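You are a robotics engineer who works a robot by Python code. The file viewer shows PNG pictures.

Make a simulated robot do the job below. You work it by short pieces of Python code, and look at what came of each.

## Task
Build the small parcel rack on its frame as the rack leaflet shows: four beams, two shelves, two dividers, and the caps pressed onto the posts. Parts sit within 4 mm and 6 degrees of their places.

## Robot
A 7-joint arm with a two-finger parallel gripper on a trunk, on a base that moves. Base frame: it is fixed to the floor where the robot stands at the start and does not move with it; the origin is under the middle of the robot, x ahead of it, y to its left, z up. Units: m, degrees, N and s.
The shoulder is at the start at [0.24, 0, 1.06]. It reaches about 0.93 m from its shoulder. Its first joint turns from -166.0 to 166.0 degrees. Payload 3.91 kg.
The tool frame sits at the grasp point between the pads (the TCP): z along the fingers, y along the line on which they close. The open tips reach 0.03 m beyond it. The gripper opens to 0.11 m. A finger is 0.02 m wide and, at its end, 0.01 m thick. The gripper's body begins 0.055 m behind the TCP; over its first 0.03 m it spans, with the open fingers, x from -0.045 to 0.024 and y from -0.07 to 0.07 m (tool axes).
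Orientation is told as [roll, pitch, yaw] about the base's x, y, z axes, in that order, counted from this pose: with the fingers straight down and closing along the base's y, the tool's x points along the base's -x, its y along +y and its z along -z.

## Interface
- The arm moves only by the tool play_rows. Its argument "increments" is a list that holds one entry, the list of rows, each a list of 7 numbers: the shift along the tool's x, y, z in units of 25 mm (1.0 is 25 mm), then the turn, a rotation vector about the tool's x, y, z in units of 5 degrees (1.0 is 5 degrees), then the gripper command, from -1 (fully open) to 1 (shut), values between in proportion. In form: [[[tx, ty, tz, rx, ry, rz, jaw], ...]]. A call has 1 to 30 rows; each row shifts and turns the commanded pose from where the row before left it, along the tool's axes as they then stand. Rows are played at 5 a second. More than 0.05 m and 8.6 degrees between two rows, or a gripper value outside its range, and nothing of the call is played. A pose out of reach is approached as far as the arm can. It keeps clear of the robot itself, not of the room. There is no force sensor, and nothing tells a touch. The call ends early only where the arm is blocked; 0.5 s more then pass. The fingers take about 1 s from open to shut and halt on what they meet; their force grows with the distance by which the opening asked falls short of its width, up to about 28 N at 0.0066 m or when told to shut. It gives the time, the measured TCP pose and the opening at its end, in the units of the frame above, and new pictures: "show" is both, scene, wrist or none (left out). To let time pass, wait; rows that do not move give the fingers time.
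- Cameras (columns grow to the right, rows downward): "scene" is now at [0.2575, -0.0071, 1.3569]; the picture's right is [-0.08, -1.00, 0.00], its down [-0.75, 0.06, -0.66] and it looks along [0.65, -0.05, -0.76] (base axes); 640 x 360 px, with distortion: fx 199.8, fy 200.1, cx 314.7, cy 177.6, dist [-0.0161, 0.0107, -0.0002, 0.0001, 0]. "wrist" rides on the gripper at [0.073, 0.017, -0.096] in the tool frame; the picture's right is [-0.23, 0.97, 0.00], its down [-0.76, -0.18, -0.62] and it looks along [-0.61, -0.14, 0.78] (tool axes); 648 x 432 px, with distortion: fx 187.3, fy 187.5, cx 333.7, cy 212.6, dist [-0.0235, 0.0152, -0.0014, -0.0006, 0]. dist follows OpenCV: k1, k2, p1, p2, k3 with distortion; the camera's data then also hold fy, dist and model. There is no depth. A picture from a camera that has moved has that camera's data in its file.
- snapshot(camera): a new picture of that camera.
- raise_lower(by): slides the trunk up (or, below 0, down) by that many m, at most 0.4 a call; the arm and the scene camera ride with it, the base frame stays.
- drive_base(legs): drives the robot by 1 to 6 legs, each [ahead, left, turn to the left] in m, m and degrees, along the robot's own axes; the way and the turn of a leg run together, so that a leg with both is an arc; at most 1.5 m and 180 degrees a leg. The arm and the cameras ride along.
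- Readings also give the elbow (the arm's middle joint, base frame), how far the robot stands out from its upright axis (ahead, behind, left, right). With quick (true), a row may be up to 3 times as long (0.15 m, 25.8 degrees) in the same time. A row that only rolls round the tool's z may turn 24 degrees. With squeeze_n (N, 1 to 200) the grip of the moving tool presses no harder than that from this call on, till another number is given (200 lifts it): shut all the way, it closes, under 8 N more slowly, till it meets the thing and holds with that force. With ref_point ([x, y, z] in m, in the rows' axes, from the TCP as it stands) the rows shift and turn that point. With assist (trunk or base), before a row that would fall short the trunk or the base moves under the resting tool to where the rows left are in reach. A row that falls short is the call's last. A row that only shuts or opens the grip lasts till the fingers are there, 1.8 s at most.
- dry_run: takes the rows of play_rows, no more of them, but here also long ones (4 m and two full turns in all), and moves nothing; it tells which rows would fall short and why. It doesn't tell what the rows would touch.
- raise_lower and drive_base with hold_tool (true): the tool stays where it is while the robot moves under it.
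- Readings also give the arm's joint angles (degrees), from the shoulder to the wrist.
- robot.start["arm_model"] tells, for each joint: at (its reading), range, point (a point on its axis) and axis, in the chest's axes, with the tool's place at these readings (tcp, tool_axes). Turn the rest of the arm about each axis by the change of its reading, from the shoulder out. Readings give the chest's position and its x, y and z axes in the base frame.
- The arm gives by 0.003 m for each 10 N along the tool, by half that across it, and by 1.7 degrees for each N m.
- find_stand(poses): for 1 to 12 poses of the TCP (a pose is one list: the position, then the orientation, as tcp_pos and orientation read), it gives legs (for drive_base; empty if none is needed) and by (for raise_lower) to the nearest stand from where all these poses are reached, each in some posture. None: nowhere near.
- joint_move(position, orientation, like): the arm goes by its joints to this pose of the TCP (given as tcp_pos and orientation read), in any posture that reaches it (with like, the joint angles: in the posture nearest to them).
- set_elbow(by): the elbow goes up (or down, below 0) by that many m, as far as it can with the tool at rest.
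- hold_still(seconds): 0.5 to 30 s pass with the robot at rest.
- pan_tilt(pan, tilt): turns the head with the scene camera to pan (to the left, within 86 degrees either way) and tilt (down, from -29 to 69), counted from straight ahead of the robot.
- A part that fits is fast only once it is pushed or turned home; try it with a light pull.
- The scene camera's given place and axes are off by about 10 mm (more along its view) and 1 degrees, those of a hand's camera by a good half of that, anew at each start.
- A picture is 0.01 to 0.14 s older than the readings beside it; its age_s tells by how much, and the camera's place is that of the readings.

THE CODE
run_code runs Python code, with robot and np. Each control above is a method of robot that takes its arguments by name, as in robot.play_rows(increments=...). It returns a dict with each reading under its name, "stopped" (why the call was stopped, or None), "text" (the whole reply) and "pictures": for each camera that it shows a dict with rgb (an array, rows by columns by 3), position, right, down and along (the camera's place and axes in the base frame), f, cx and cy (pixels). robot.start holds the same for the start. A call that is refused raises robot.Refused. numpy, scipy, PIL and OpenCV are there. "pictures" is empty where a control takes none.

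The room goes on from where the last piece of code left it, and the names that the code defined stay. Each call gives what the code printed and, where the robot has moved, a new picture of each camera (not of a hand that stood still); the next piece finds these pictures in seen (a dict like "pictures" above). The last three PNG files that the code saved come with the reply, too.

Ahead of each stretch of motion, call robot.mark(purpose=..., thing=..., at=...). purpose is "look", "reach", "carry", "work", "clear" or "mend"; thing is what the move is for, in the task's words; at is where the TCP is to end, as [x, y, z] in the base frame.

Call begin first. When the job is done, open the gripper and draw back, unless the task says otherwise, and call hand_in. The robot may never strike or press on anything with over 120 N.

Request:
begin()

```text
The code runs in /workdir/runs/start0.
t: 0.0
tcp_pos: [0.4314, 0.2651, 1.1291]
orientation: [-0.1, 0.0, 0.0]
grip_width: 0.1099
joint angles: [8.8, 105.6, -52.3, 119.0, -55.7, 112.6, -57.4]
elbow: [0.5789, -0.0264, 1.1762]
trunk travel left (down, up): [-0.575, 0.107]
robot x, y, heading: [-0.0015, 0.0041, 0.1]
stands out: [0.656, 0.34, 0.34, 0.34]
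chest position: [0.139, -0.0005, 1.0601]
chest axes: [[1.0, 0.0, 0.0], [0.0, 1.0, 0.0], [0.0, 0.0, 1.0]]
head pan, tilt: [-4.6, 49.1]
at 0 s; pictures: scene, wrist
```

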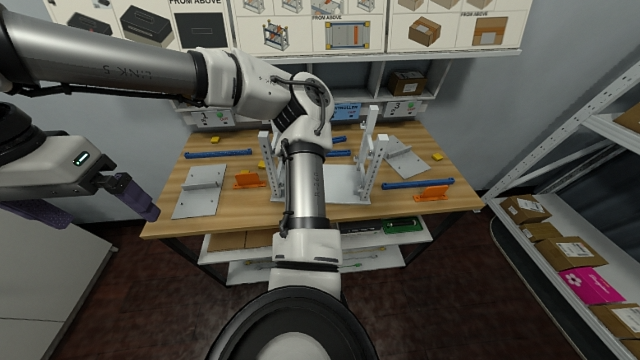

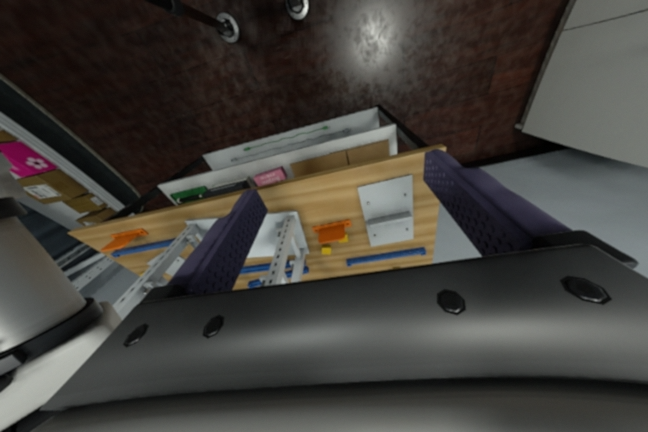

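```python
from PIL import Image
import cv2, json
print(robot.start.keys())
for k,v in robot.start.items():
    if k!='pictures': print(k, v)
for k,p in robot.start['pictures'].items():
    print(k, {a:(b if a!='rgb' else b.shape) for a,b in p.items()})
def up(im, s=3, box=None, name='a.png'):
    if box is not None:
        im = im[box[1]:box[3], box[0]:box[2]]
    Image.fromarray(im).resize((int(im.shape[1]*s), int(im.shape[0]*s)), Image.LANCZOS).save(name)
up(robot.start['pictures']['scene']['rgb'],3,None,'a.png')
print([m for m in dir(robot) if not m.startswith('_')])
```

```text
dict_keys(['stopped', 'text', 't', 'tcp_pos', 'orientation', 'grip_width', 'joint angles', 'elbow', 'trunk travel left (down, up)', 'robot x, y, heading', 'stands out', 'chest position', 'chest axes', 'head pan, tilt', 'pictures', 'arm_model'])
stopped None
text t: 0.0
tcp_pos: [0.4314, 0.2651, 1.1291]
orientation: [-0.1, 0.0, 0.0]
grip_width: 0.1099
joint angles: [8.8, 105.6, -52.3, 119.0, -55.7, 112.6, -57.4]
elbow: [0.5789, -0.0264, 1.1762]
trunk travel left (down, up): [-0.575, 0.107]
robot x, y, heading: [-0.0015, 0.0041, 0.1]
stands out: [0.656, 0.34, 0.34, 0.34]
chest position: [0.139, -0.0005, 1.0601]
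chest axes: [[1.0, 0.0, 0.0], [0.0, 1.0, 0.0], [0.0, 0.0, 1.0]]
head pan, tilt: [-4.6, 49.1]
t 0.0
tcp_pos [0.4314, 0.2651, 1.1291]
orientation [-0.1, 0.0, 0.0]
grip_width 0.1099
joint angles [8.8, 105.6, -52.3, 119.0, -55.7, 112.6, -57.4]
elbow [0.5789, -0.0264, 1.1762]
trunk travel left (down, up) [-0.575, 0.107]
robot x, y, heading [-0.0015, 0.0041, 0.1]
stands out [0.656, 0.34, 0.34, 0.34]
chest position [0.139, -0.0005, 1.0601]
chest axes [[1.0, 0.0, 0.0], [0.0, 1.0, 0.0], [0.0, 0.0, 1.0]]
head pan, tilt [-4.6, 49.1]
arm_model {'at': [8.81, 105.57, -52.31, 119.01, -55.68, 112.64, -57.38], 'range': [[-164.0, 164.0], [-66.0, 124.0], [-147.0, 147.0], [2.0, 147.0], [-164.0, 164.0], [-115.0, 115.0], [-172.0, 172.0]], 'point': [[0.1, 0.0, 0.1], [0.1, 0.0, 0.0], [0.2028, -0.0159, 0.029], [0.4412, -0.0246, 0.1174], [0.4126, 0.0742, 0.1801], [0.2908, 0.2645, 0.2744], [0.2908, 0.2645, 0.2044]], 'axis': [[0.0, 0.0, -1.0], [-0.1531, -0.9882, 0.0], [0.9519, -0.1475, 0.2685], [-0.3035, -0.5717, 0.7622], [-0.4975, 0.7774, 0.3849], [-0.8423, -0.539, -0.0001], [0.0001, 0.0001, -1.0]], 'slides': [False, False, False, False, False, False, False], 'tcp': [0.2908, 0.2645, 0.0694], 'tool_axes': [[-1.0, 0.0, -0.0001], [0.0, 1.0, 0.0001], [0.0001, 0.0001, -1.0]]}
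scene {'position': array([ 0.2575, -0.0071,  1.3569]), 'right': array([-0.0809, -0.9967,  0.    ]), 'down': array([-0.753 ,  0.0611, -0.6551]), 'along': array([ 0.653 , -0.053 , -0.7555]), 'f': 199.8, 'cx': 314.7, 'cy': 177.6, 'fy': 200.1, 'dist': array([-0.0161,  0.0107, -0.0002,  0.0001,  0.    ]), 'model': 'radial', 'age_s': 0.04, 'rgb': (360, 640, 3)}
wrist {'position': array([0.3585, 0.2806, 1.2273]), 'right': array([0.2271, 0.9739, 0.0011]), 'down': array([ 0.762 , -0.1784,  0.6226]), 'along': array([ 0.6065, -0.1404, -0.7825]), 'f': 187.3, 'cx': 333.7, 'cy': 212.6, 'fy': 187.5, 'dist': array([-0.0235,  0.0152, -0.0014, -0.0006,  0.    ]), 'model': 'radial', 'age_s': 0.038, 'rgb': (432, 648, 3)}
['Refused', 'start']
at 0 s; pictures: a.png
```

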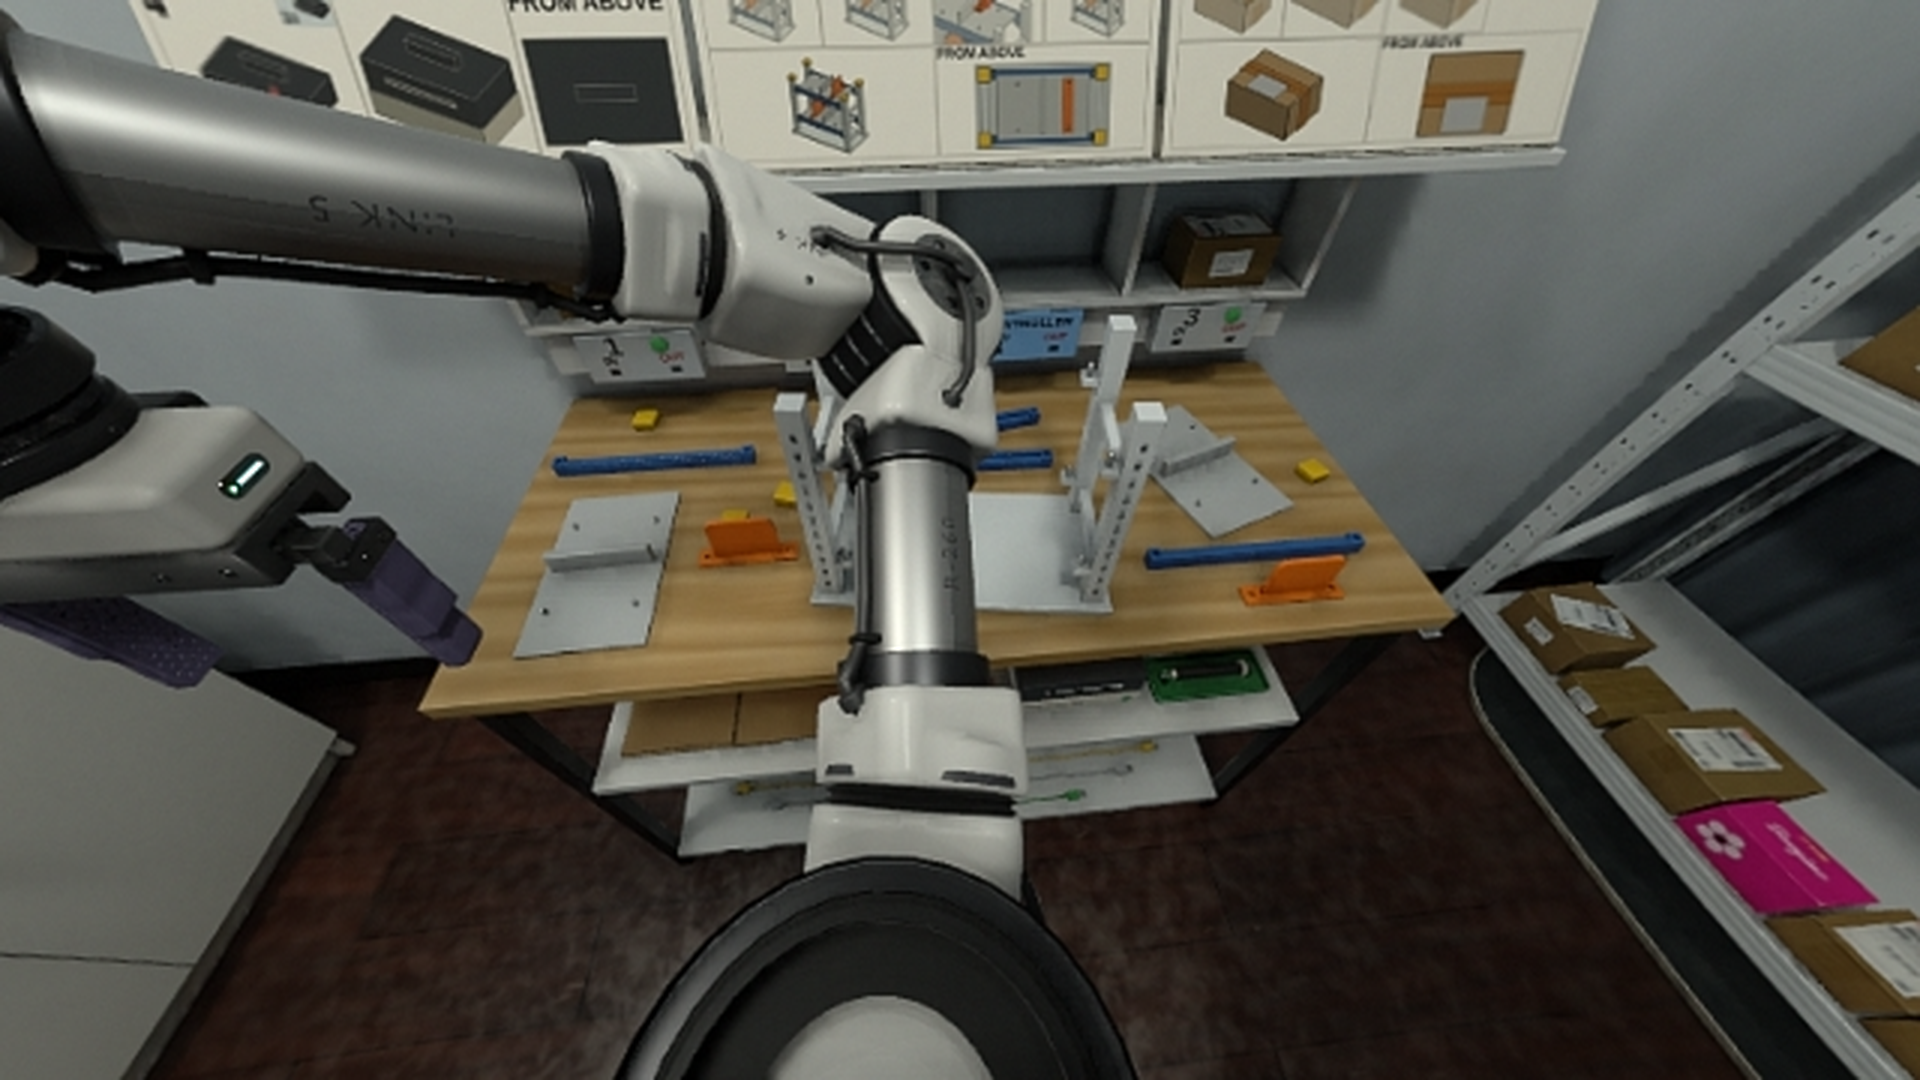

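```python
robot.mark(purpose="look", thing="rack leaflet", at=[0.4314,0.2651,1.1291])
r = robot.pan_tilt(pan=-3, tilt=5)
print(r['text'])
p=r['pictures']['scene']; P_leaf=p
up(p['rgb'],3,None,'a.png')
```

```text
t: 1.5
tcp_pos: [0.4314, 0.2651, 1.1291]
orientation: [-0.1, 0.0, 0.0]
grip_width: 0.1099
joint angles: [8.8, 105.6, -52.3, 119.0, -55.7, 112.6, -57.4]
elbow: [0.5789, -0.0264, 1.1762]
trunk travel left (down, up): [-0.575, 0.107]
robot x, y, heading: [-0.0015, 0.0041, 0.1]
stands out: [0.656, 0.34, 0.34, 0.34]
chest position: [0.139, -0.0005, 1.0601]
chest axes: [[1.0, 0.0, 0.0], [0.0, 1.0, 0.0], [0.0, 0.0, 1.0]]
head pan, tilt: [-3.0, 5.0]
at 2 s; pictures: scene, wrist, a.png
```

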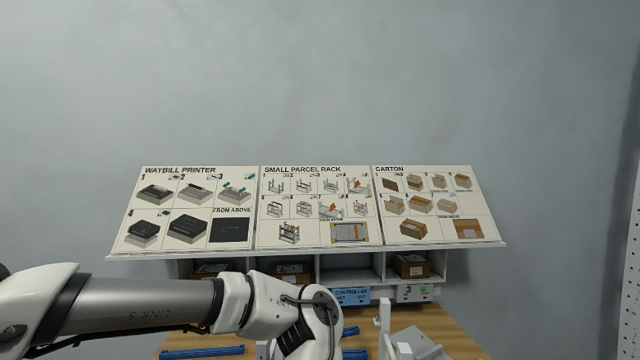

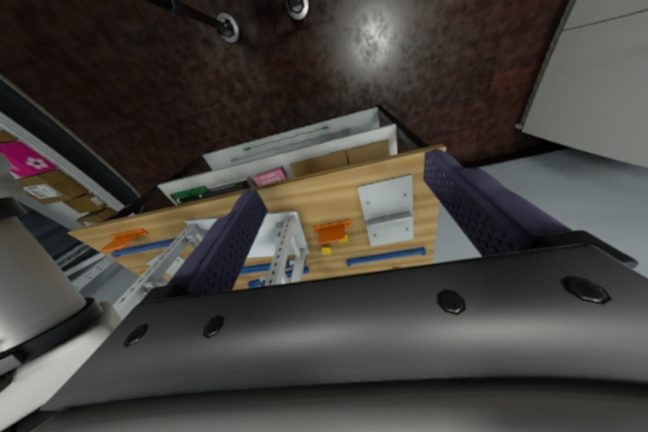

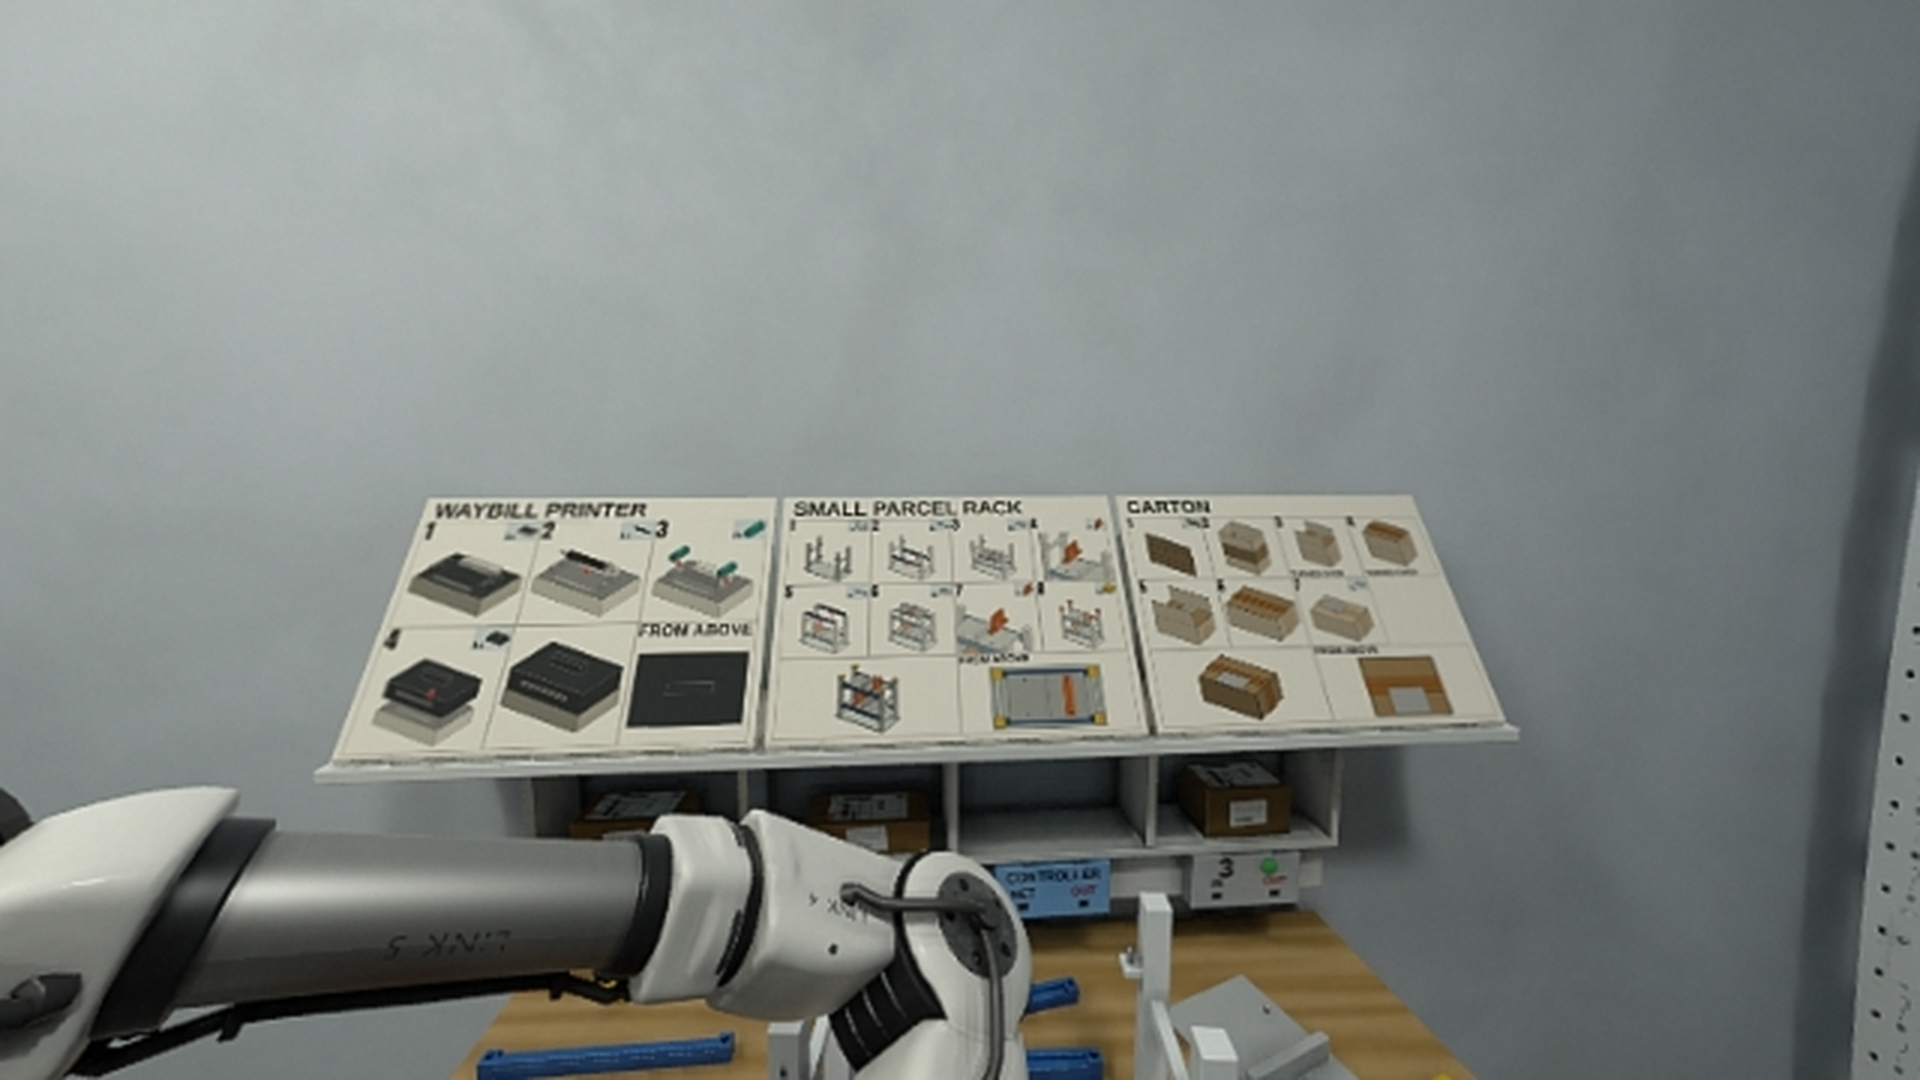

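```python
def snap(cam):
    r=robot.snapshot(camera=cam)
    return r['pictures'][cam]
def avg(cam,n=6):
    ps=[snap(cam) for _ in range(n)]
    p=dict(ps[0]); p['rgb']=np.mean([q['rgb'].astype(float) for q in ps],0).round().astype(np.uint8)
    return p
p=avg('scene',6)
up(p['rgb'],12,(250,160,390,255),'a.png')
up(robot.start['pictures']['scene']['rgb'],10,(225,0,395,65),'b.png')
```

```text
at 2 s; pictures: a.png, b.png
```

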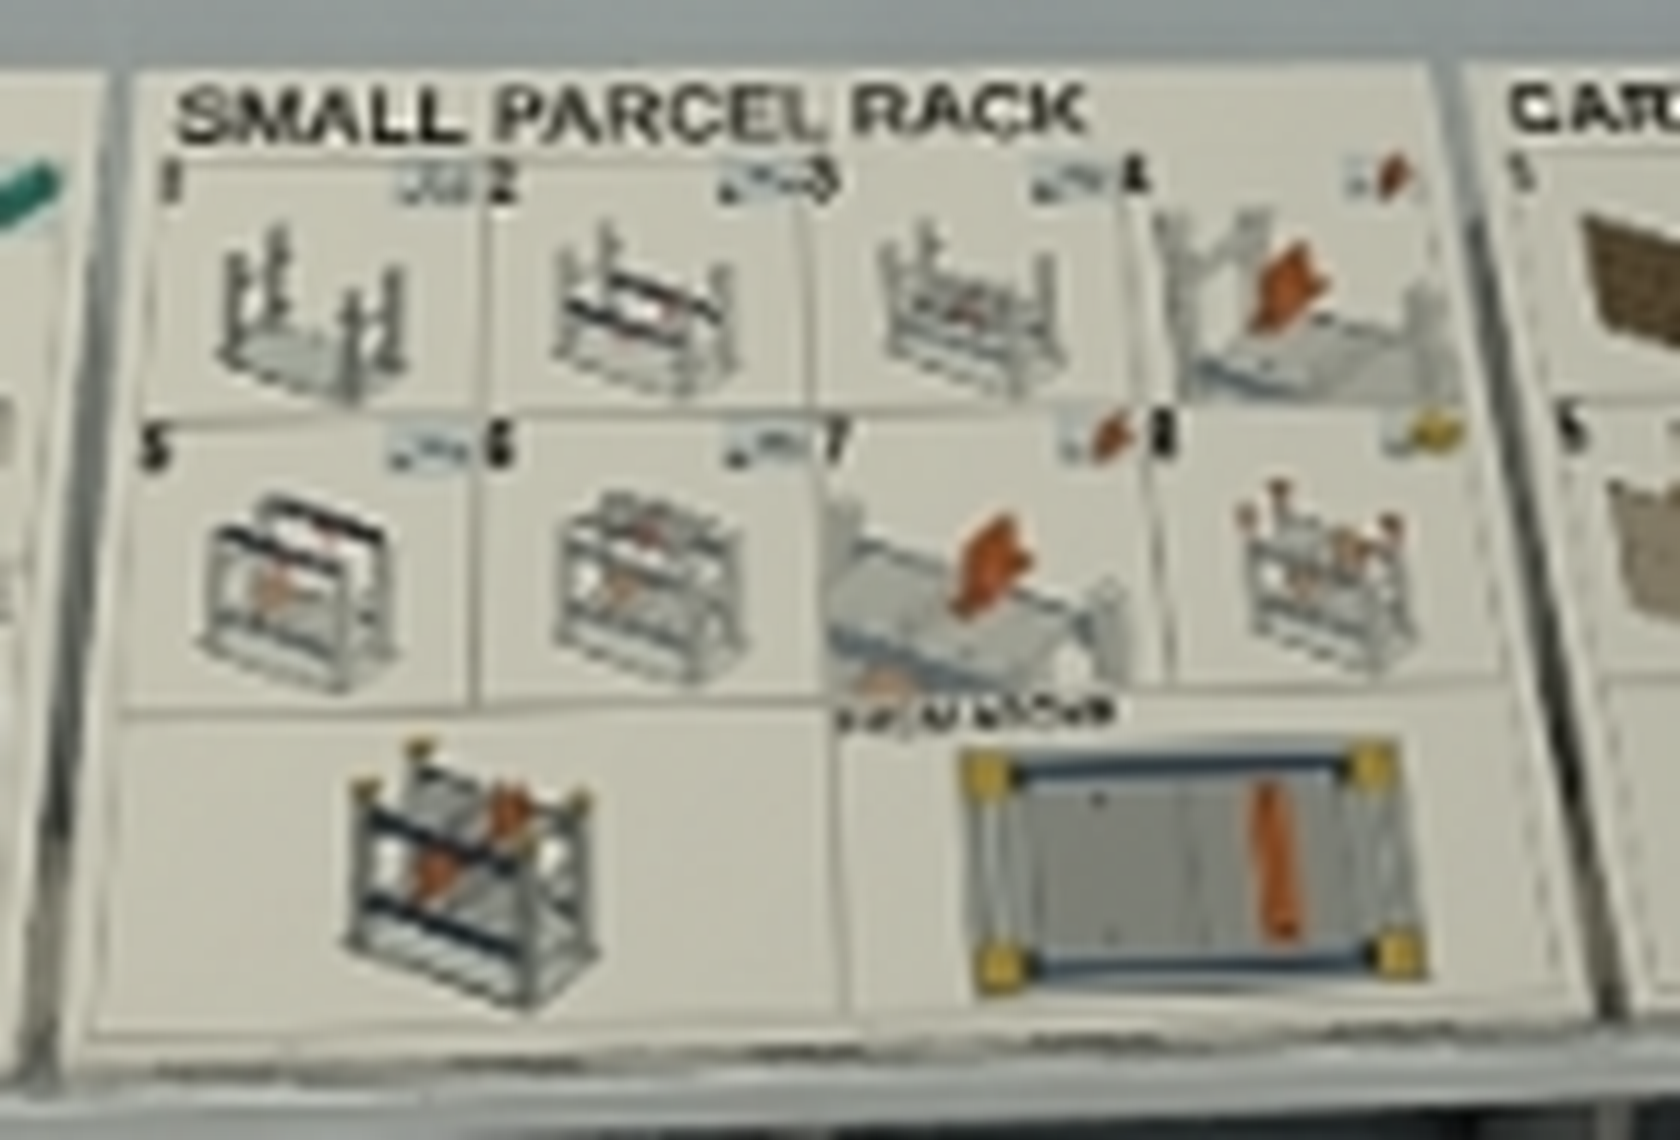

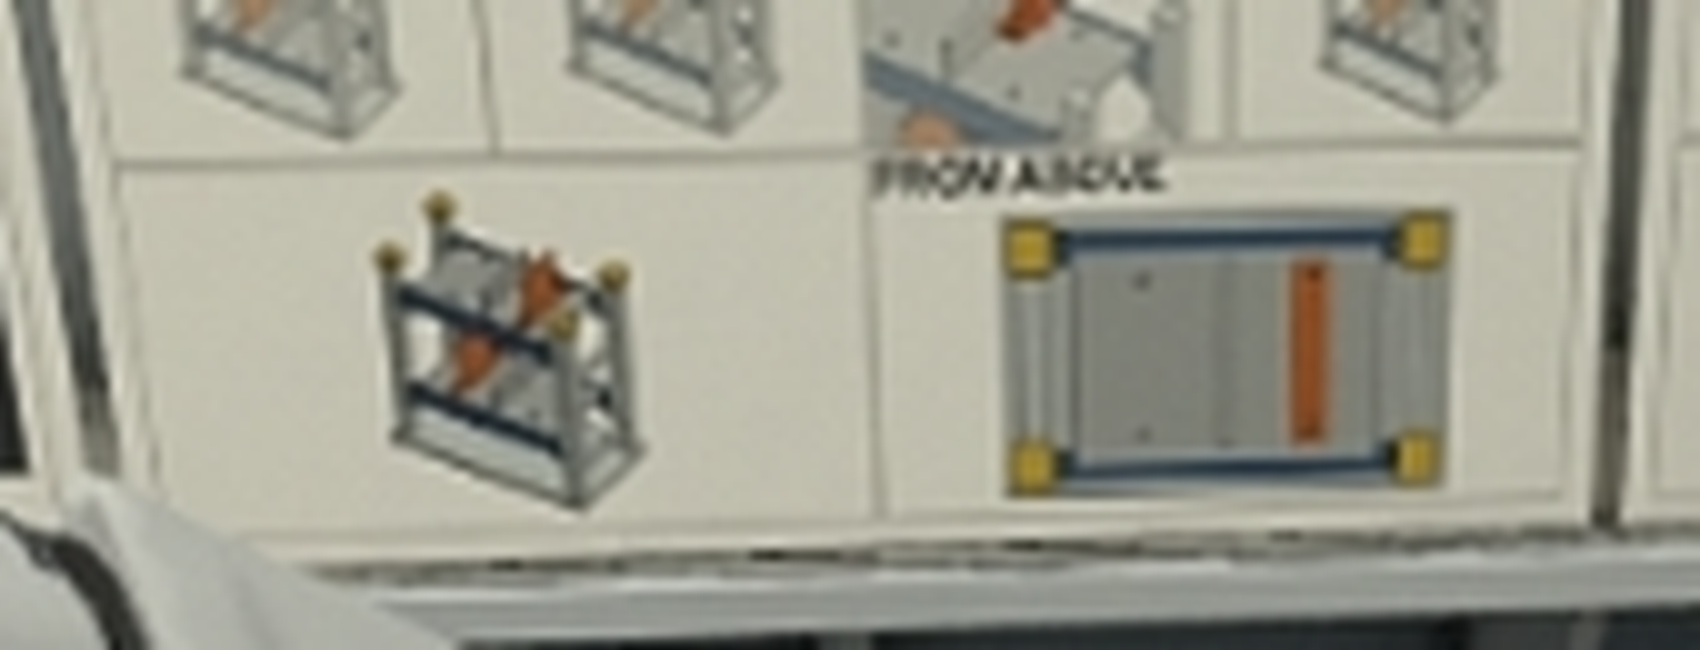

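```python
from scipy.spatial.transform import Rotation as Rot
from scipy.optimize import least_squares
S0=robot.start['pictures']['scene']; W0=robot.start['pictures']['wrist']
def Kof(p): return np.array([[p['f'],0,p['cx']],[0,p['fy'],p['cy']],[0,0,1.]])
def Rof(p):
    R=np.array([p['right'],p['down'],p['along']],float).T
    u,s,vt=np.linalg.svd(R); return u@vt
def ray(p,uv):
    n=cv2.undistortPoints(np.array(uv,float).reshape(-1,1,2),Kof(p),np.array(p['dist'],float)).reshape(-1,2)
    d=np.c_[n,np.ones(len(n))]@Rof(p).T
    return d/np.linalg.norm(d,axis=1,keepdims=True)
def proj(p,X):
    X=np.array(X,float).reshape(-1,3)
    c=(X-p['position'])@Rof(p)
    x=c[:,0]/c[:,2]; y=c[:,1]/c[:,2]; k1,k2,p1,p2,k3=p['dist']
    r2=x*x+y*y; f=1+k1*r2+k2*r2*r2+k3*r2**3
    xd=x*f+2*p1*x*y+p2*(r2+2*x*x); yd=y*f+p1*(r2+2*y*y)+2*p2*x*y
    return np.c_[p['f']*xd+p['cx'],p['fy']*yd+p['cy']]
def onz(p,uv,z):
    d=ray(p,uv); t=(z-p['position'][2])/d[:,2]
    return p['position']+d*t[:,None]
def tri(obs):
    A=np.zeros((3,3)); b=np.zeros(3)
    for p,uv in obs:
        d=ray(p,uv)[0]; M=np.eye(3)-np.outer(d,d); A+=M; b+=M@p['position']
    X=np.linalg.solve(A,b)
    return X,[np.round(proj(p,X)[0]-uv,1) for p,uv in obs]
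from PIL import ImageDraw
def crop(p,box,s,name,pts=None,grid=10,lines=None,gain=None):
    im=p['rgb'] if isinstance(p,dict) else p
    x0,y0,x1,y1=box
    a=im[y0:y1,x0:x1]
    if gain is not None:
        a=np.clip((a.astype(float)-gain[0])*255/(gain[1]-gain[0]),0,255).astype(np.uint8)
    I=Image.fromarray(a).resize((int(a.shape[1]*s),int(a.shape[0]*s)),Image.BICUBIC)
    d=ImageDraw.Draw(I)
    f=lambda u,v:((u-x0+.5)*s,(v-y0+.5)*s)
    if grid:
        for u in range((x0+grid-1)//grid*grid,x1,grid):
            X,_=f(u,0); d.line([X,0,X,8],fill=(255,255,0)); d.text((X+2,8),str(u),fill=(255,255,0))
        for v in range((y0+grid-1)//grid*grid,y1,grid):
            _,Y=f(0,v); d.line([0,Y,8,Y],fill=(255,255,0)); d.text((10,Y-5),str(v),fill=(255,255,0))
        for u in range((x0+grid-1)//grid*grid,x1,grid):
            for v in range((y0+grid-1)//grid*grid,y1,grid):
                X,Y=f(u,v); d.ellipse([X-1,Y-1,X+1,Y+1],fill=(0,255,255))
    if pts is not None:
        for u,v in pts:
            X,Y=f(u,v); d.line([X-5,Y,X+5,Y],fill=(255,0,0)); d.line([X,Y-5,X,Y+5],fill=(255,0,0))
    if lines is not None:
        for L in lines:
            d.line([f(u,v) for u,v in L],fill=(255,0,0))
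    I.save(name)
crop(S0,(135,110,320,245),9,'a.png')
crop(S0,(310,95,495,230),9,'b.png')
crop(W0,(240,135,460,295),8,'c.png')
```

```text
at 2 s; pictures: a.png, b.png, c.png
```

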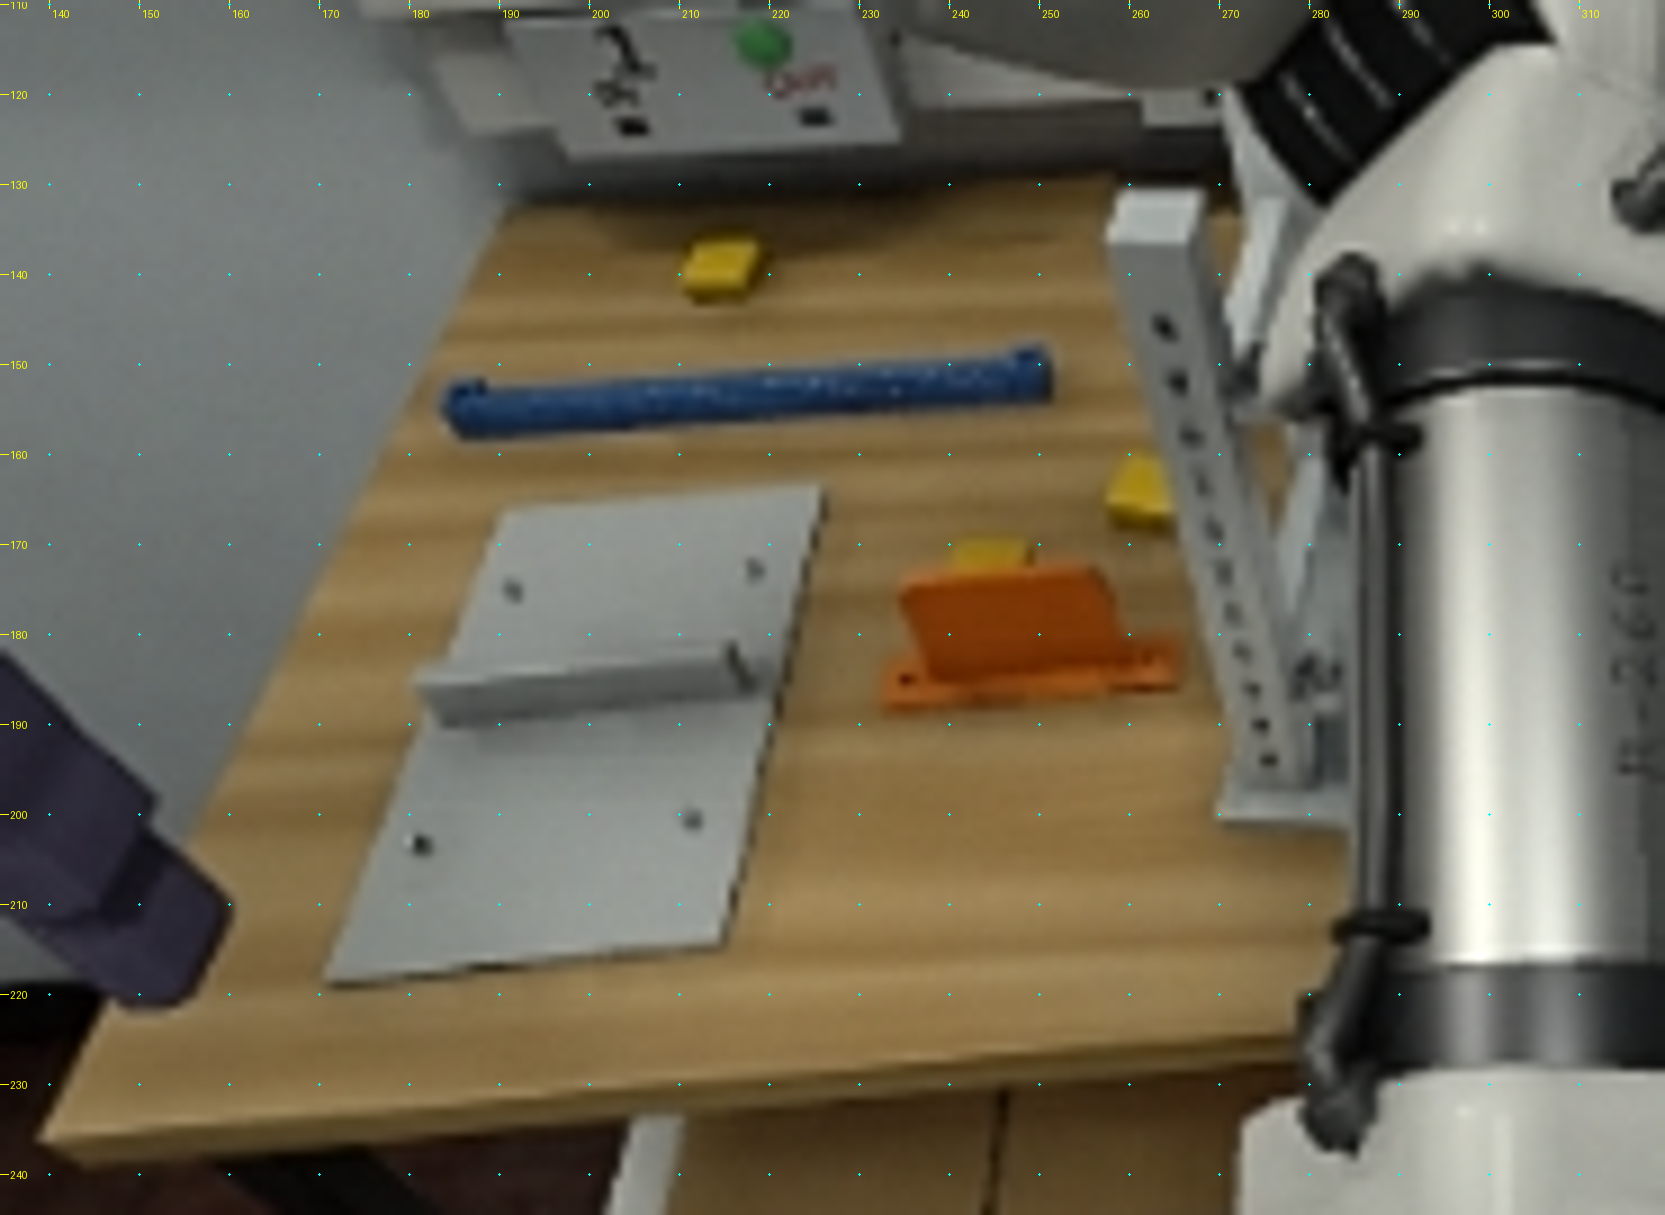

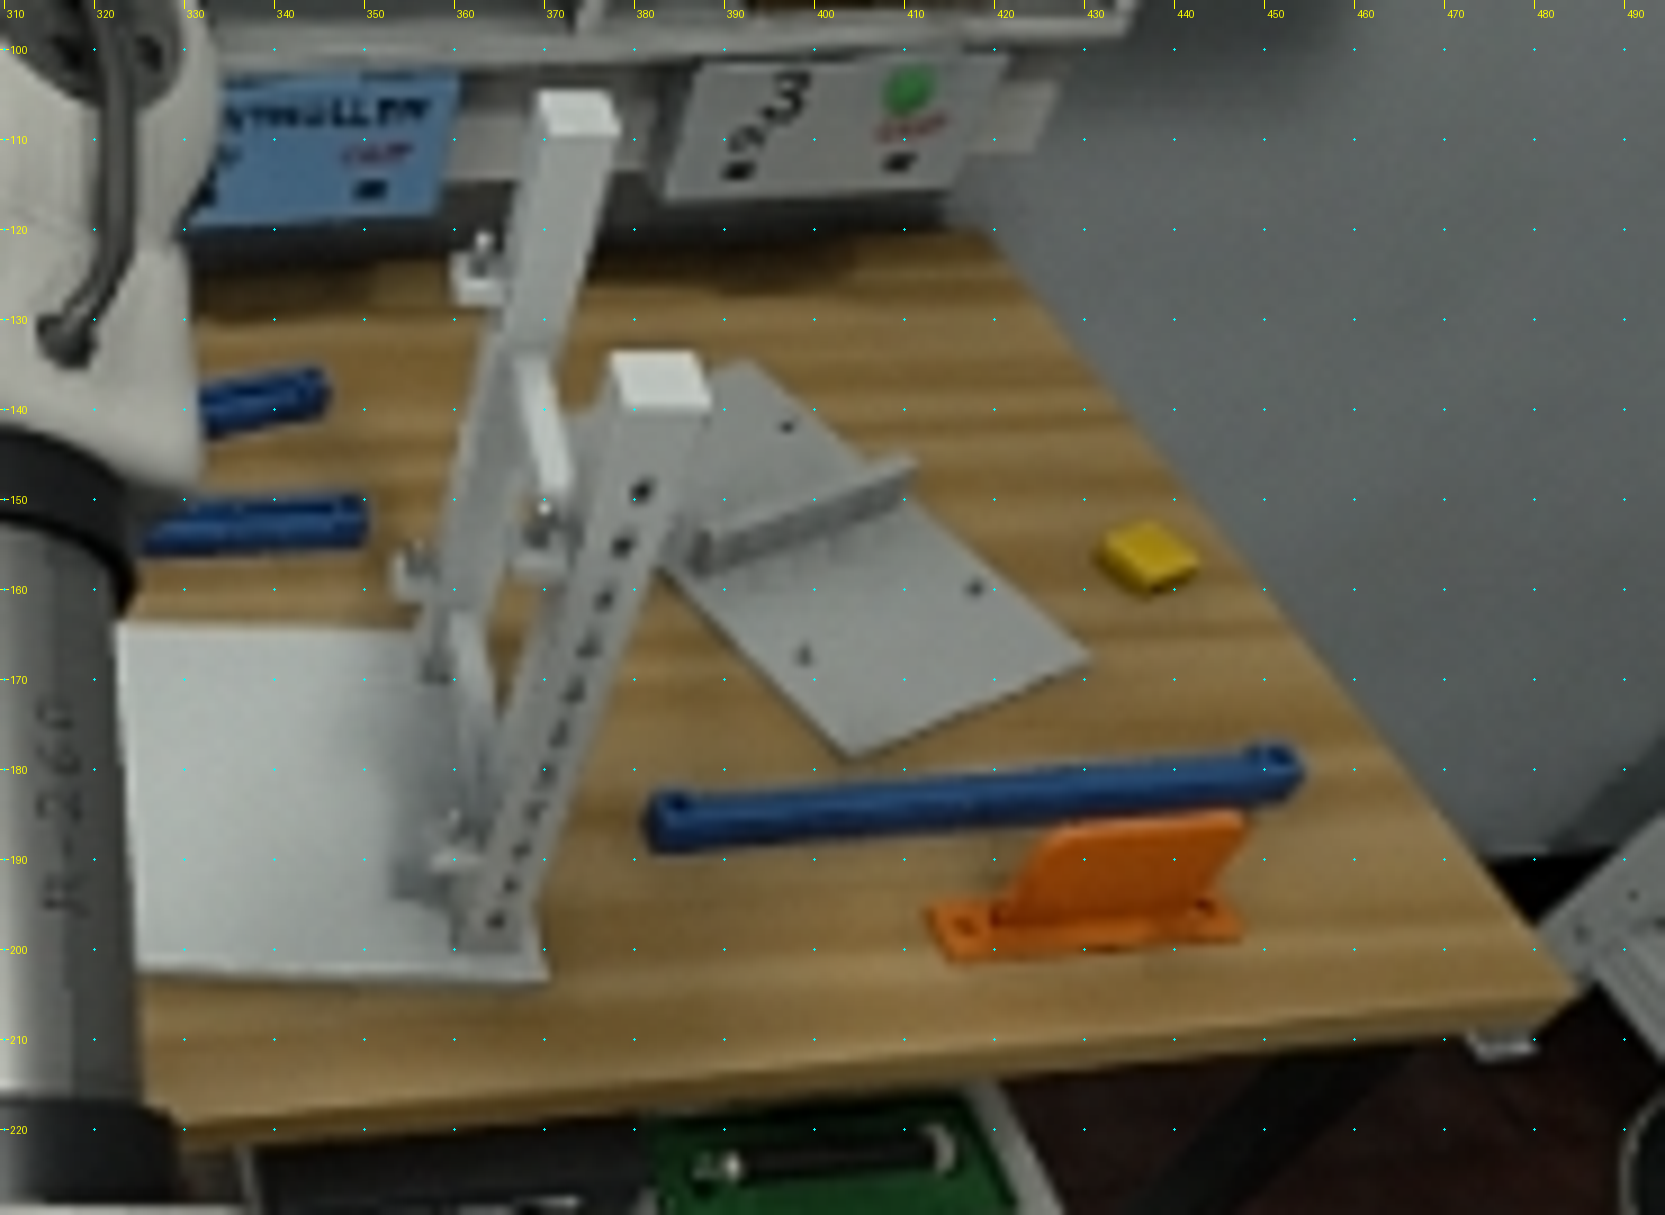

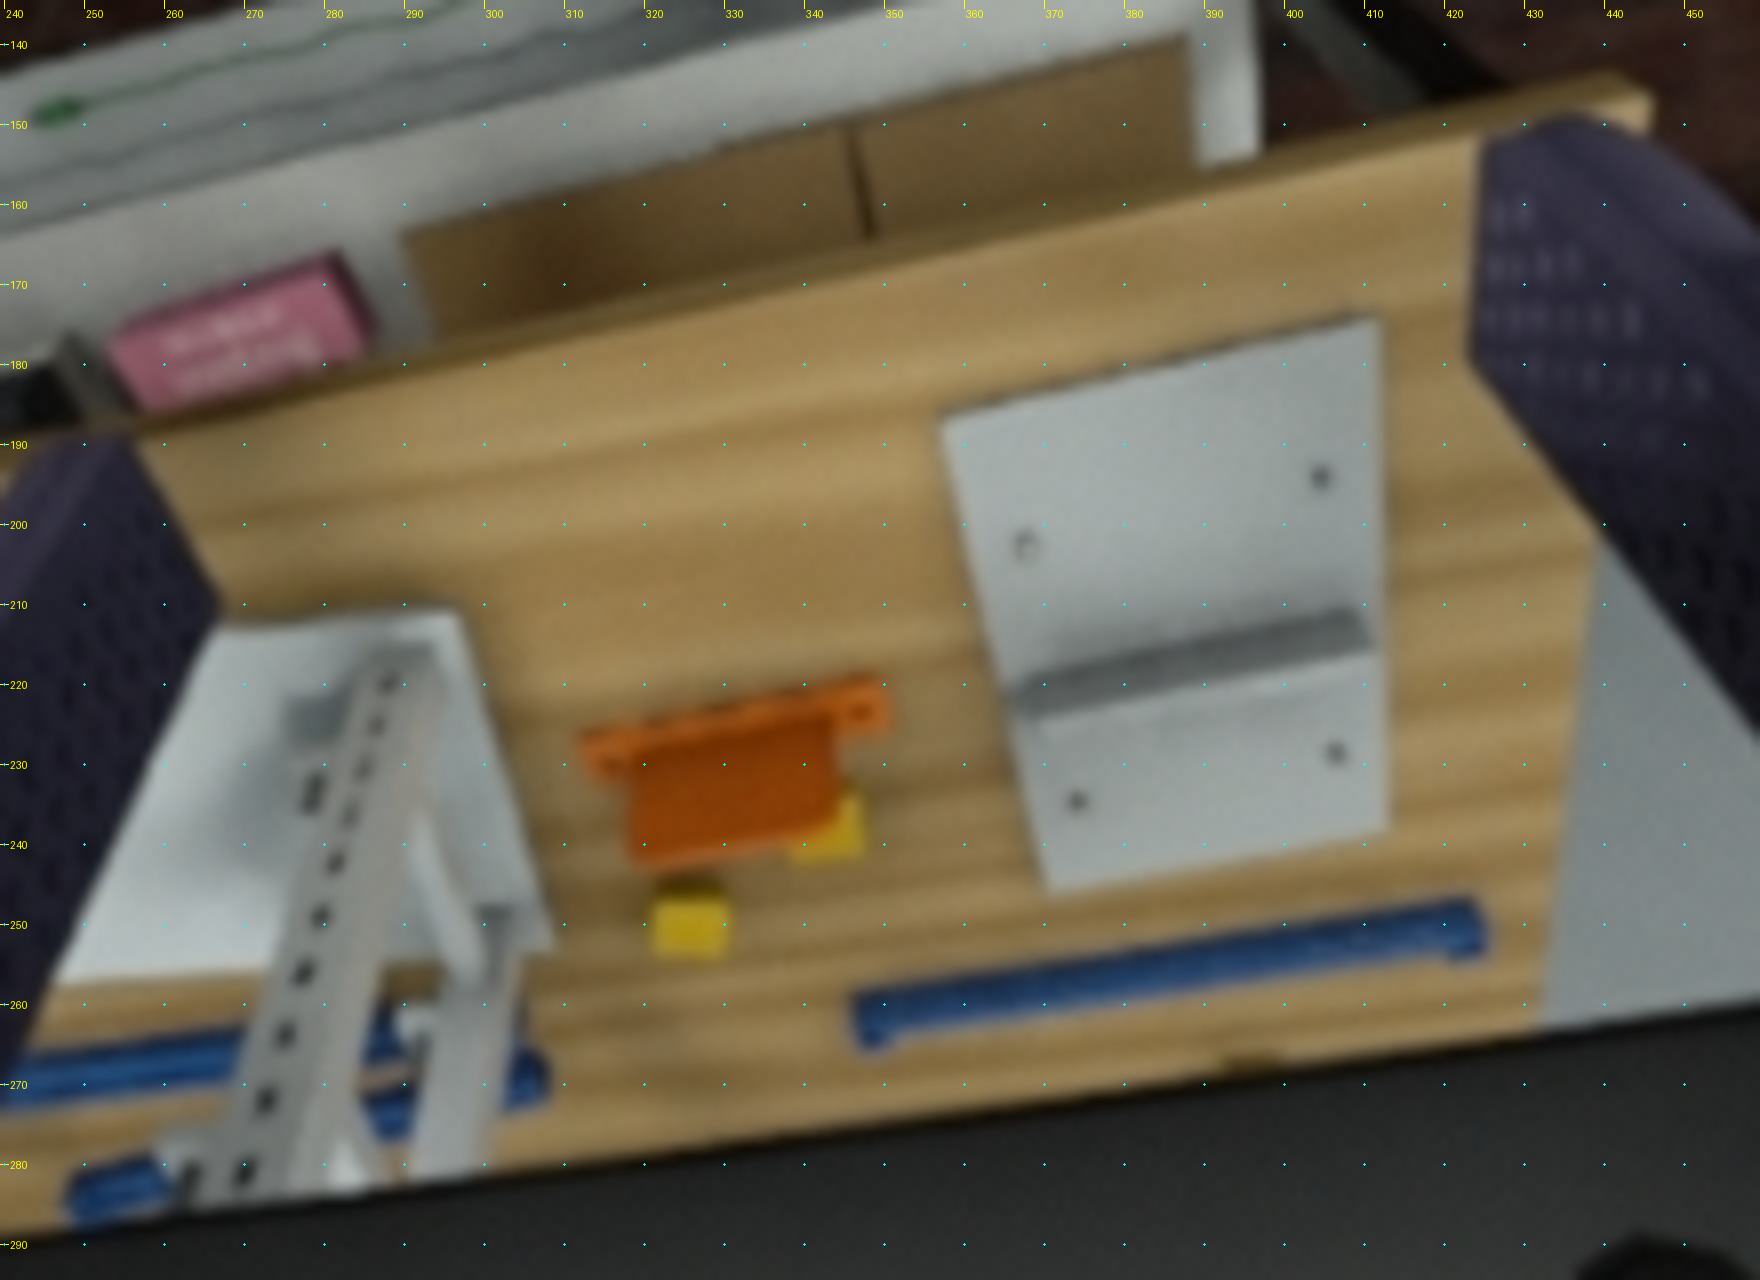

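```python
np.set_printoptions(precision=4,suppress=True,linewidth=160)
pairs={'shFL':((170.5,218.8),(412,174.2)),'shFR':((214.7,214.3),(357,187.3)),'shBR':((225.8,163.3),(370.3,246)),'shBL':((190.5,166.2),(413,238)),
'pegFL':((181.3,203.3),(404.6,194)),'pegFR':((211.5,200.6),(367.7,202.7)),'pegBR':((218.4,172.7),(374.2,234.7)),'pegBL':((191.5,175.1),(406.4,228.6)),
'baseFL':((269.5,200.5),(296.5,211.3)),'tabFL':((139,236),(446,146.5)),'cap':((261.5,163.5),(325.7,250.3))}
for k,(a,b) in pairs.items():
    print(k,*tri([(S0,a),(W0,b)]))
```

```text
shFL [0.6127 0.4251 0.7951] [array([ 0.1, -1.3]), array([-0.2, -1.7])]
shFR [0.6123 0.2831 0.8052] [array([ 0.1, -1.5]), array([-0.3, -1.8])]
shBR [0.831  0.2909 0.8174] [array([-0.4, -1.4]), array([-0.6, -1.6])]
shBL [0.8325 0.4274 0.811 ] [array([-0.5, -1.3]), array([-0.7, -1.6])]
pegFL [0.6614 0.4031 0.8068] [array([-0. , -1.1]), array([-0.3, -1.4])]
pegFR [0.6626 0.3038 0.8113] [array([-0.1, -1.4]), array([-0.4, -1.7])]
pegBR [0.7844 0.3085 0.8157] [array([-0.3, -1.3]), array([-0.5, -1.6])]
pegBL [0.7814 0.4054 0.8149] [array([-0.4, -1.4]), array([-0.6, -1.7])]
baseFL [0.6408 0.1096 0.8203] [array([-0.1, -1.3]), array([-0.3, -1.6])]
tabFL [0.5666 0.5084 0.7805] [array([ 0.3, -0.9]), array([ 0.1, -1.2])]
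cap [0.8049 0.1493 0.83  ] [array([-0.3, -1.3]), array([-0.4, -1.5])]
at 2 s; pictures: none, as the robot has not moved
```

```python
zt=0.80
pts={'tabFL':(139,236),'tabFR':(485,204.5),'tabBL':(191,132),'tabBR':(419,120),'baseFL':(269.5,201),'baseFR':(370.5,203.5),'baseB':(340,164.5),
'beamA_L':(186,156),'beamA_R':(249,152),'beamB_L':(384,187),'beamB_R':(451,181),'beamC_R':(348,153.5),'beamD_R':(343,139),
'cap1':(214.5,140),'cap2':(244.5,172.5),'cap3':(261.5,165),'cap4':(437,157),'div1L':(235,185.5),'div1R':(262,183),'div2L':(416.7,197.7),'div2R':(443.5,195.5),
'sh1FL':(170.5,218.8),'sh1FR':(214.7,214.3),'sh1BR':(225.8,163.3),'sh1BL':(190.5,166.2),'sh2FL':(404.5,178.7),'sh2FR':(431,167.5),'sh2BR':(392.5,134.5),
'postFL':(276,197),'postFR':(364,200.3),'postBR':(358,170.5)}
for k,v in pts.items(): print(k,onz(S0,v,zt)[0])
for z in (1.0,1.03,1.06,1.09):
    print(z,onz(S0,[(263,133.3),(382.7,136.7),(373.7,107)],z))
print(tri([(S0,(373.7,107)),(P_leaf,(384.7,299))]))
print(tri([(S0,(382.7,136.7)),(P_leaf,(404.5,347))]))
AM=robot.start['arm_model']
```

```text
tabFL [0.5532 0.4905 0.8   ]
tabFR [ 0.5753 -0.6003  0.8   ]
tabBL [1.0629 0.5017 0.8   ]
tabBR [ 1.0721 -0.5905  0.8   ]
baseFL [0.6477 0.1133 0.8   ]
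baseFR [ 0.6105 -0.2217  0.8   ]
baseB [ 0.7983 -0.1503  0.8   ]
beamA_L [0.8978 0.4694 0.8   ]
beamA_R [0.9011 0.2148 0.8   ]
beamB_L [ 0.6749 -0.2879  0.8   ]
beamB_R [ 0.6821 -0.5412  0.8   ]
beamC_R [ 0.8586 -0.1936  0.8   ]
beamD_R [ 0.9542 -0.1895  0.8   ]
cap1 [0.9939 0.3782 0.8   ]
cap2 [0.7857 0.2163 0.8   ]
cap3 [0.8205 0.1558 0.8   ]
cap4 [ 0.8089 -0.5513  0.8   ]
div1L [0.7246 0.2409 0.8   ]
div1R [0.7285 0.1455 0.8   ]
div2L [ 0.6206 -0.385   0.8   ]
div2R [ 0.6218 -0.481   0.8   ]
sh1FL [0.6047 0.4199 0.8   ]
sh1FR [0.6102 0.2847 0.8   ]
sh1BR [0.8415 0.2974 0.8   ]
sh1BL [0.8365 0.432  0.8   ]
sh2FL [ 0.7067 -0.3753  0.8   ]
sh2FR [ 0.7539 -0.4995  0.8   ]
sh2BR [ 0.9685 -0.42    0.8   ]
postFL [0.6625 0.0923 0.8   ]
postFR [ 0.6249 -0.2032  0.8   ]
postBR [ 0.7611 -0.2134  0.8   ]
1.0 [[ 0.7493  0.1051  1.    ]
 [ 0.7053 -0.24    1.    ]
 [ 0.8677 -0.259   1.    ]]
1.03 [[ 0.708   0.0957  1.03  ]
 [ 0.6677 -0.2204  1.03  ]
 [ 0.8164 -0.2379  1.03  ]]
1.06 [[ 0.6666  0.0862  1.06  ]
 [ 0.63   -0.2008  1.06  ]
 [ 0.7651 -0.2167  1.06  ]]
1.09 [[ 0.6253  0.0768  1.09  ]
 [ 0.5924 -0.1813  1.09  ]
 [ 0.7138 -0.1955  1.09  ]]
(array([ 0.8177, -0.2392,  1.0292]), [array([0.2, 0. ]), array([-0.2, -0. ])])
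(array([ 0.6632, -0.2192,  1.0334]), [array([0.4, 0. ]), array([-0.5, -0.1])])
at 2 s; pictures: none, as the robot has not moved
```

```python
poses=[[0.99,0.38,0.83,0,0,0],[0.81,-0.55,0.83,0,0,0],[0.90,0.34,0.83,0,0,90],[0.645,-0.055,0.89,0,0,83],[0.79,-0.07,0.89,0,0,83],[0.66,0.09,1.1,0,0,0],[0.63,-0.2,1.1,0,0,0],[0.72,-0.06,1.15,0,0,0]]
r=robot.find_stand(poses=poses); print(r)
r=robot.dry_run(increments=[[[-4,0,0,0,0,0,-1],[-4,-4,0,0,0,0,-1]]]); print(r)
```

```text
{'stopped': None, 'text': 'legs: None\nby: None', 'legs': None, 'by': None, 'pictures': {}}
{'stopped': None, 'text': 'every row is in reach', 'every row is in reach': '', 'pictures': {}}
at 2 s; pictures: scene, wrist
```

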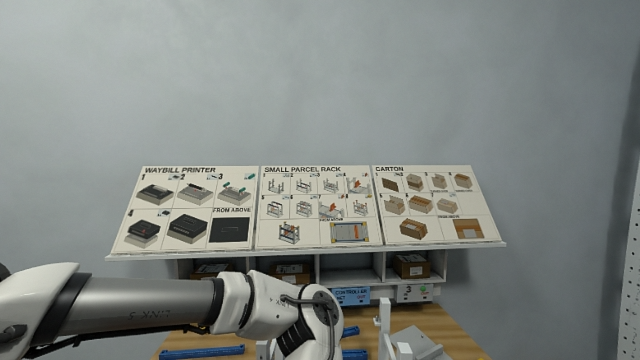

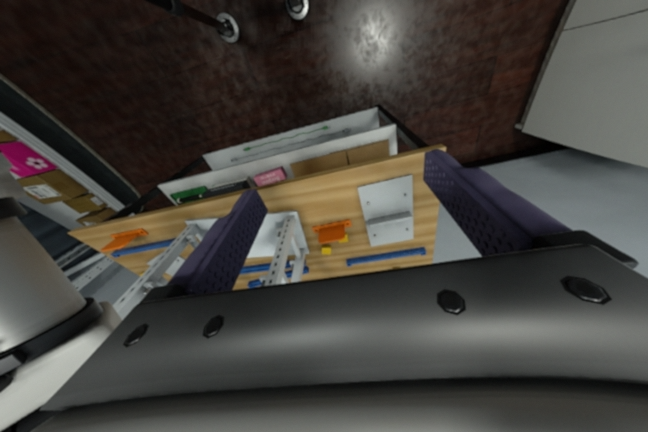

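```python
for ps in (poses[3:], poses[2:], poses[1:], [poses[0]]+poses[2:]):
    print(robot.find_stand(poses=ps)['text'])
R0=np.diag([-1.,1,-1])
def Rori(o): return Rot.from_euler('xyz',o,degrees=True).as_matrix()@R0
def ori(R): return Rot.from_matrix(R@R0.T).as_euler('xyz',degrees=True)
q0=np.array(AM['at']); AP=np.array(AM['point']); AX=np.array(AM['axis']); AX/=np.linalg.norm(AX,axis=1,keepdims=True); RNG=np.array(AM['range'])
def fk(q,chest=np.zeros(3),Rc=np.eye(3)):
    R=np.eye(3); t=np.zeros(3); pts=[]; axs=[]
    for i in range(7):
        pts.append(R@AP[i]+t); axs.append(R@AX[i])
        Ri=Rot.from_rotvec(AX[i]*np.radians(q[i]-q0[i])).as_matrix()
        t=t+R@(AP[i]-Ri@AP[i]); R=R@Ri
    p=R@np.array(AM['tcp'])+t; Rt=R@np.array(AM['tool_axes']).T
    return Rc@p+chest,Rc@Rt,np.array(pts)@Rc.T+chest,np.array(axs)@Rc.T
def ik(p,R,qi,chest,fix=None):
    def f(q):
        a,b,_,_=fk(q,chest)
        e=np.r_[(a-p)*1000,Rot.from_matrix(b@R.T).as_rotvec()*300,(q-qi)*0.002]
        if fix is not None: e=np.r_[e,(q[fix[0]]-fix[1])*1]
        return e
    s=least_squares(f,np.clip(qi,RNG[:,0]+.1,RNG[:,1]-.1),bounds=(RNG[:,0],RNG[:,1]))
    return s.x,np.linalg.norm(s.fun[:6])
ch=np.array([0.139+0.17,0,1.165])
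for P in poses+[[0.72,-0.06,0.9,0,0,-97],[0.65,-0.06,1.12,0,0,83]]:
    print(P)
    for j2 in (60,80,100,122):
        q,e=ik(np.array(P[:3]),Rori(P[3:]),q0,ch,(1,j2))
        if e<1: print('   ',np.round(q),fk(q,ch)[2][3])
```

```text
legs: []
by: 0.0
legs: [[0.15, 0.075, 0.0]]
by: 0.0
legs: [[0.15, -0.075, 0.0]]
by: -0.1
legs: [[0.225, 0.15, 0.0]]
by: 0.0
[0.99, 0.38, 0.83, 0, 0, 0]
    [ -27.   62.  -18.   37. -164.   97. -142.] [0.6994 0.1633 1.0244]
    [ -15.   80.  -94.   36.  -93.   80. -128.] [0.7423 0.1247 1.1003]
[0.81, -0.55, 0.83, 0, 0, 0]
[0.9, 0.34, 0.83, 0, 0, 90]
[0.645, -0.055, 0.89, 0, 0, 83]
[0.79, -0.07, 0.89, 0, 0, 83]
[0.66, 0.09, 1.1, 0, 0, 0]
    [ 45.  83. -58. 142. -68. 115. -80.] [ 0.6859 -0.2313  1.1397]
    [ 54. 100. -64. 142. -63.  97. -88.] [ 0.6416 -0.2658  1.2427]
    [  64.  122.  -69.  142.  -54.   77. -100.] [ 0.5684 -0.2544  1.3667]
[0.63, -0.2, 1.1, 0, 0, 0]
    [ 105.   83.  -60.  137.  -71.  115. -145.] [ 0.3465 -0.3555  1.1415]
    [ 113.  100.  -67.  137.  -66.   98. -152.] [ 0.3013 -0.3367  1.2412]
    [ 122.  122.  -73.  137.  -56.   77. -163.] [ 0.2808 -0.2731  1.3645]
[0.72, -0.06, 1.15, 0, 0, 0]
    [  78.  100.  -60.  130.  -63.  105. -121.] [ 0.5147 -0.3366  1.2447]
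    [  89.  122.  -68.  130.  -52.   85. -135.] [ 0.4475 -0.2975  1.367 ]
[0.72, -0.06, 0.9, 0, 0, -97]
    [  83.   60.  -91.  138. -111.  112.  -32.] [ 0.4824 -0.3048  0.9847]
    [  81.   80.  -98.  138. -102.   92.  -26.] [ 0.4966 -0.3444  1.0978]
    [  77.  100. -106.  138.  -95.   72.  -23.] [ 0.5207 -0.3399  1.2182]
    [  68.  122. -118.  138.  -86.   49.  -22.] [ 0.5562 -0.2792  1.3416]
[0.65, -0.06, 1.12, 0, 0, 83]
at 2 s; pictures: scene, wrist
```

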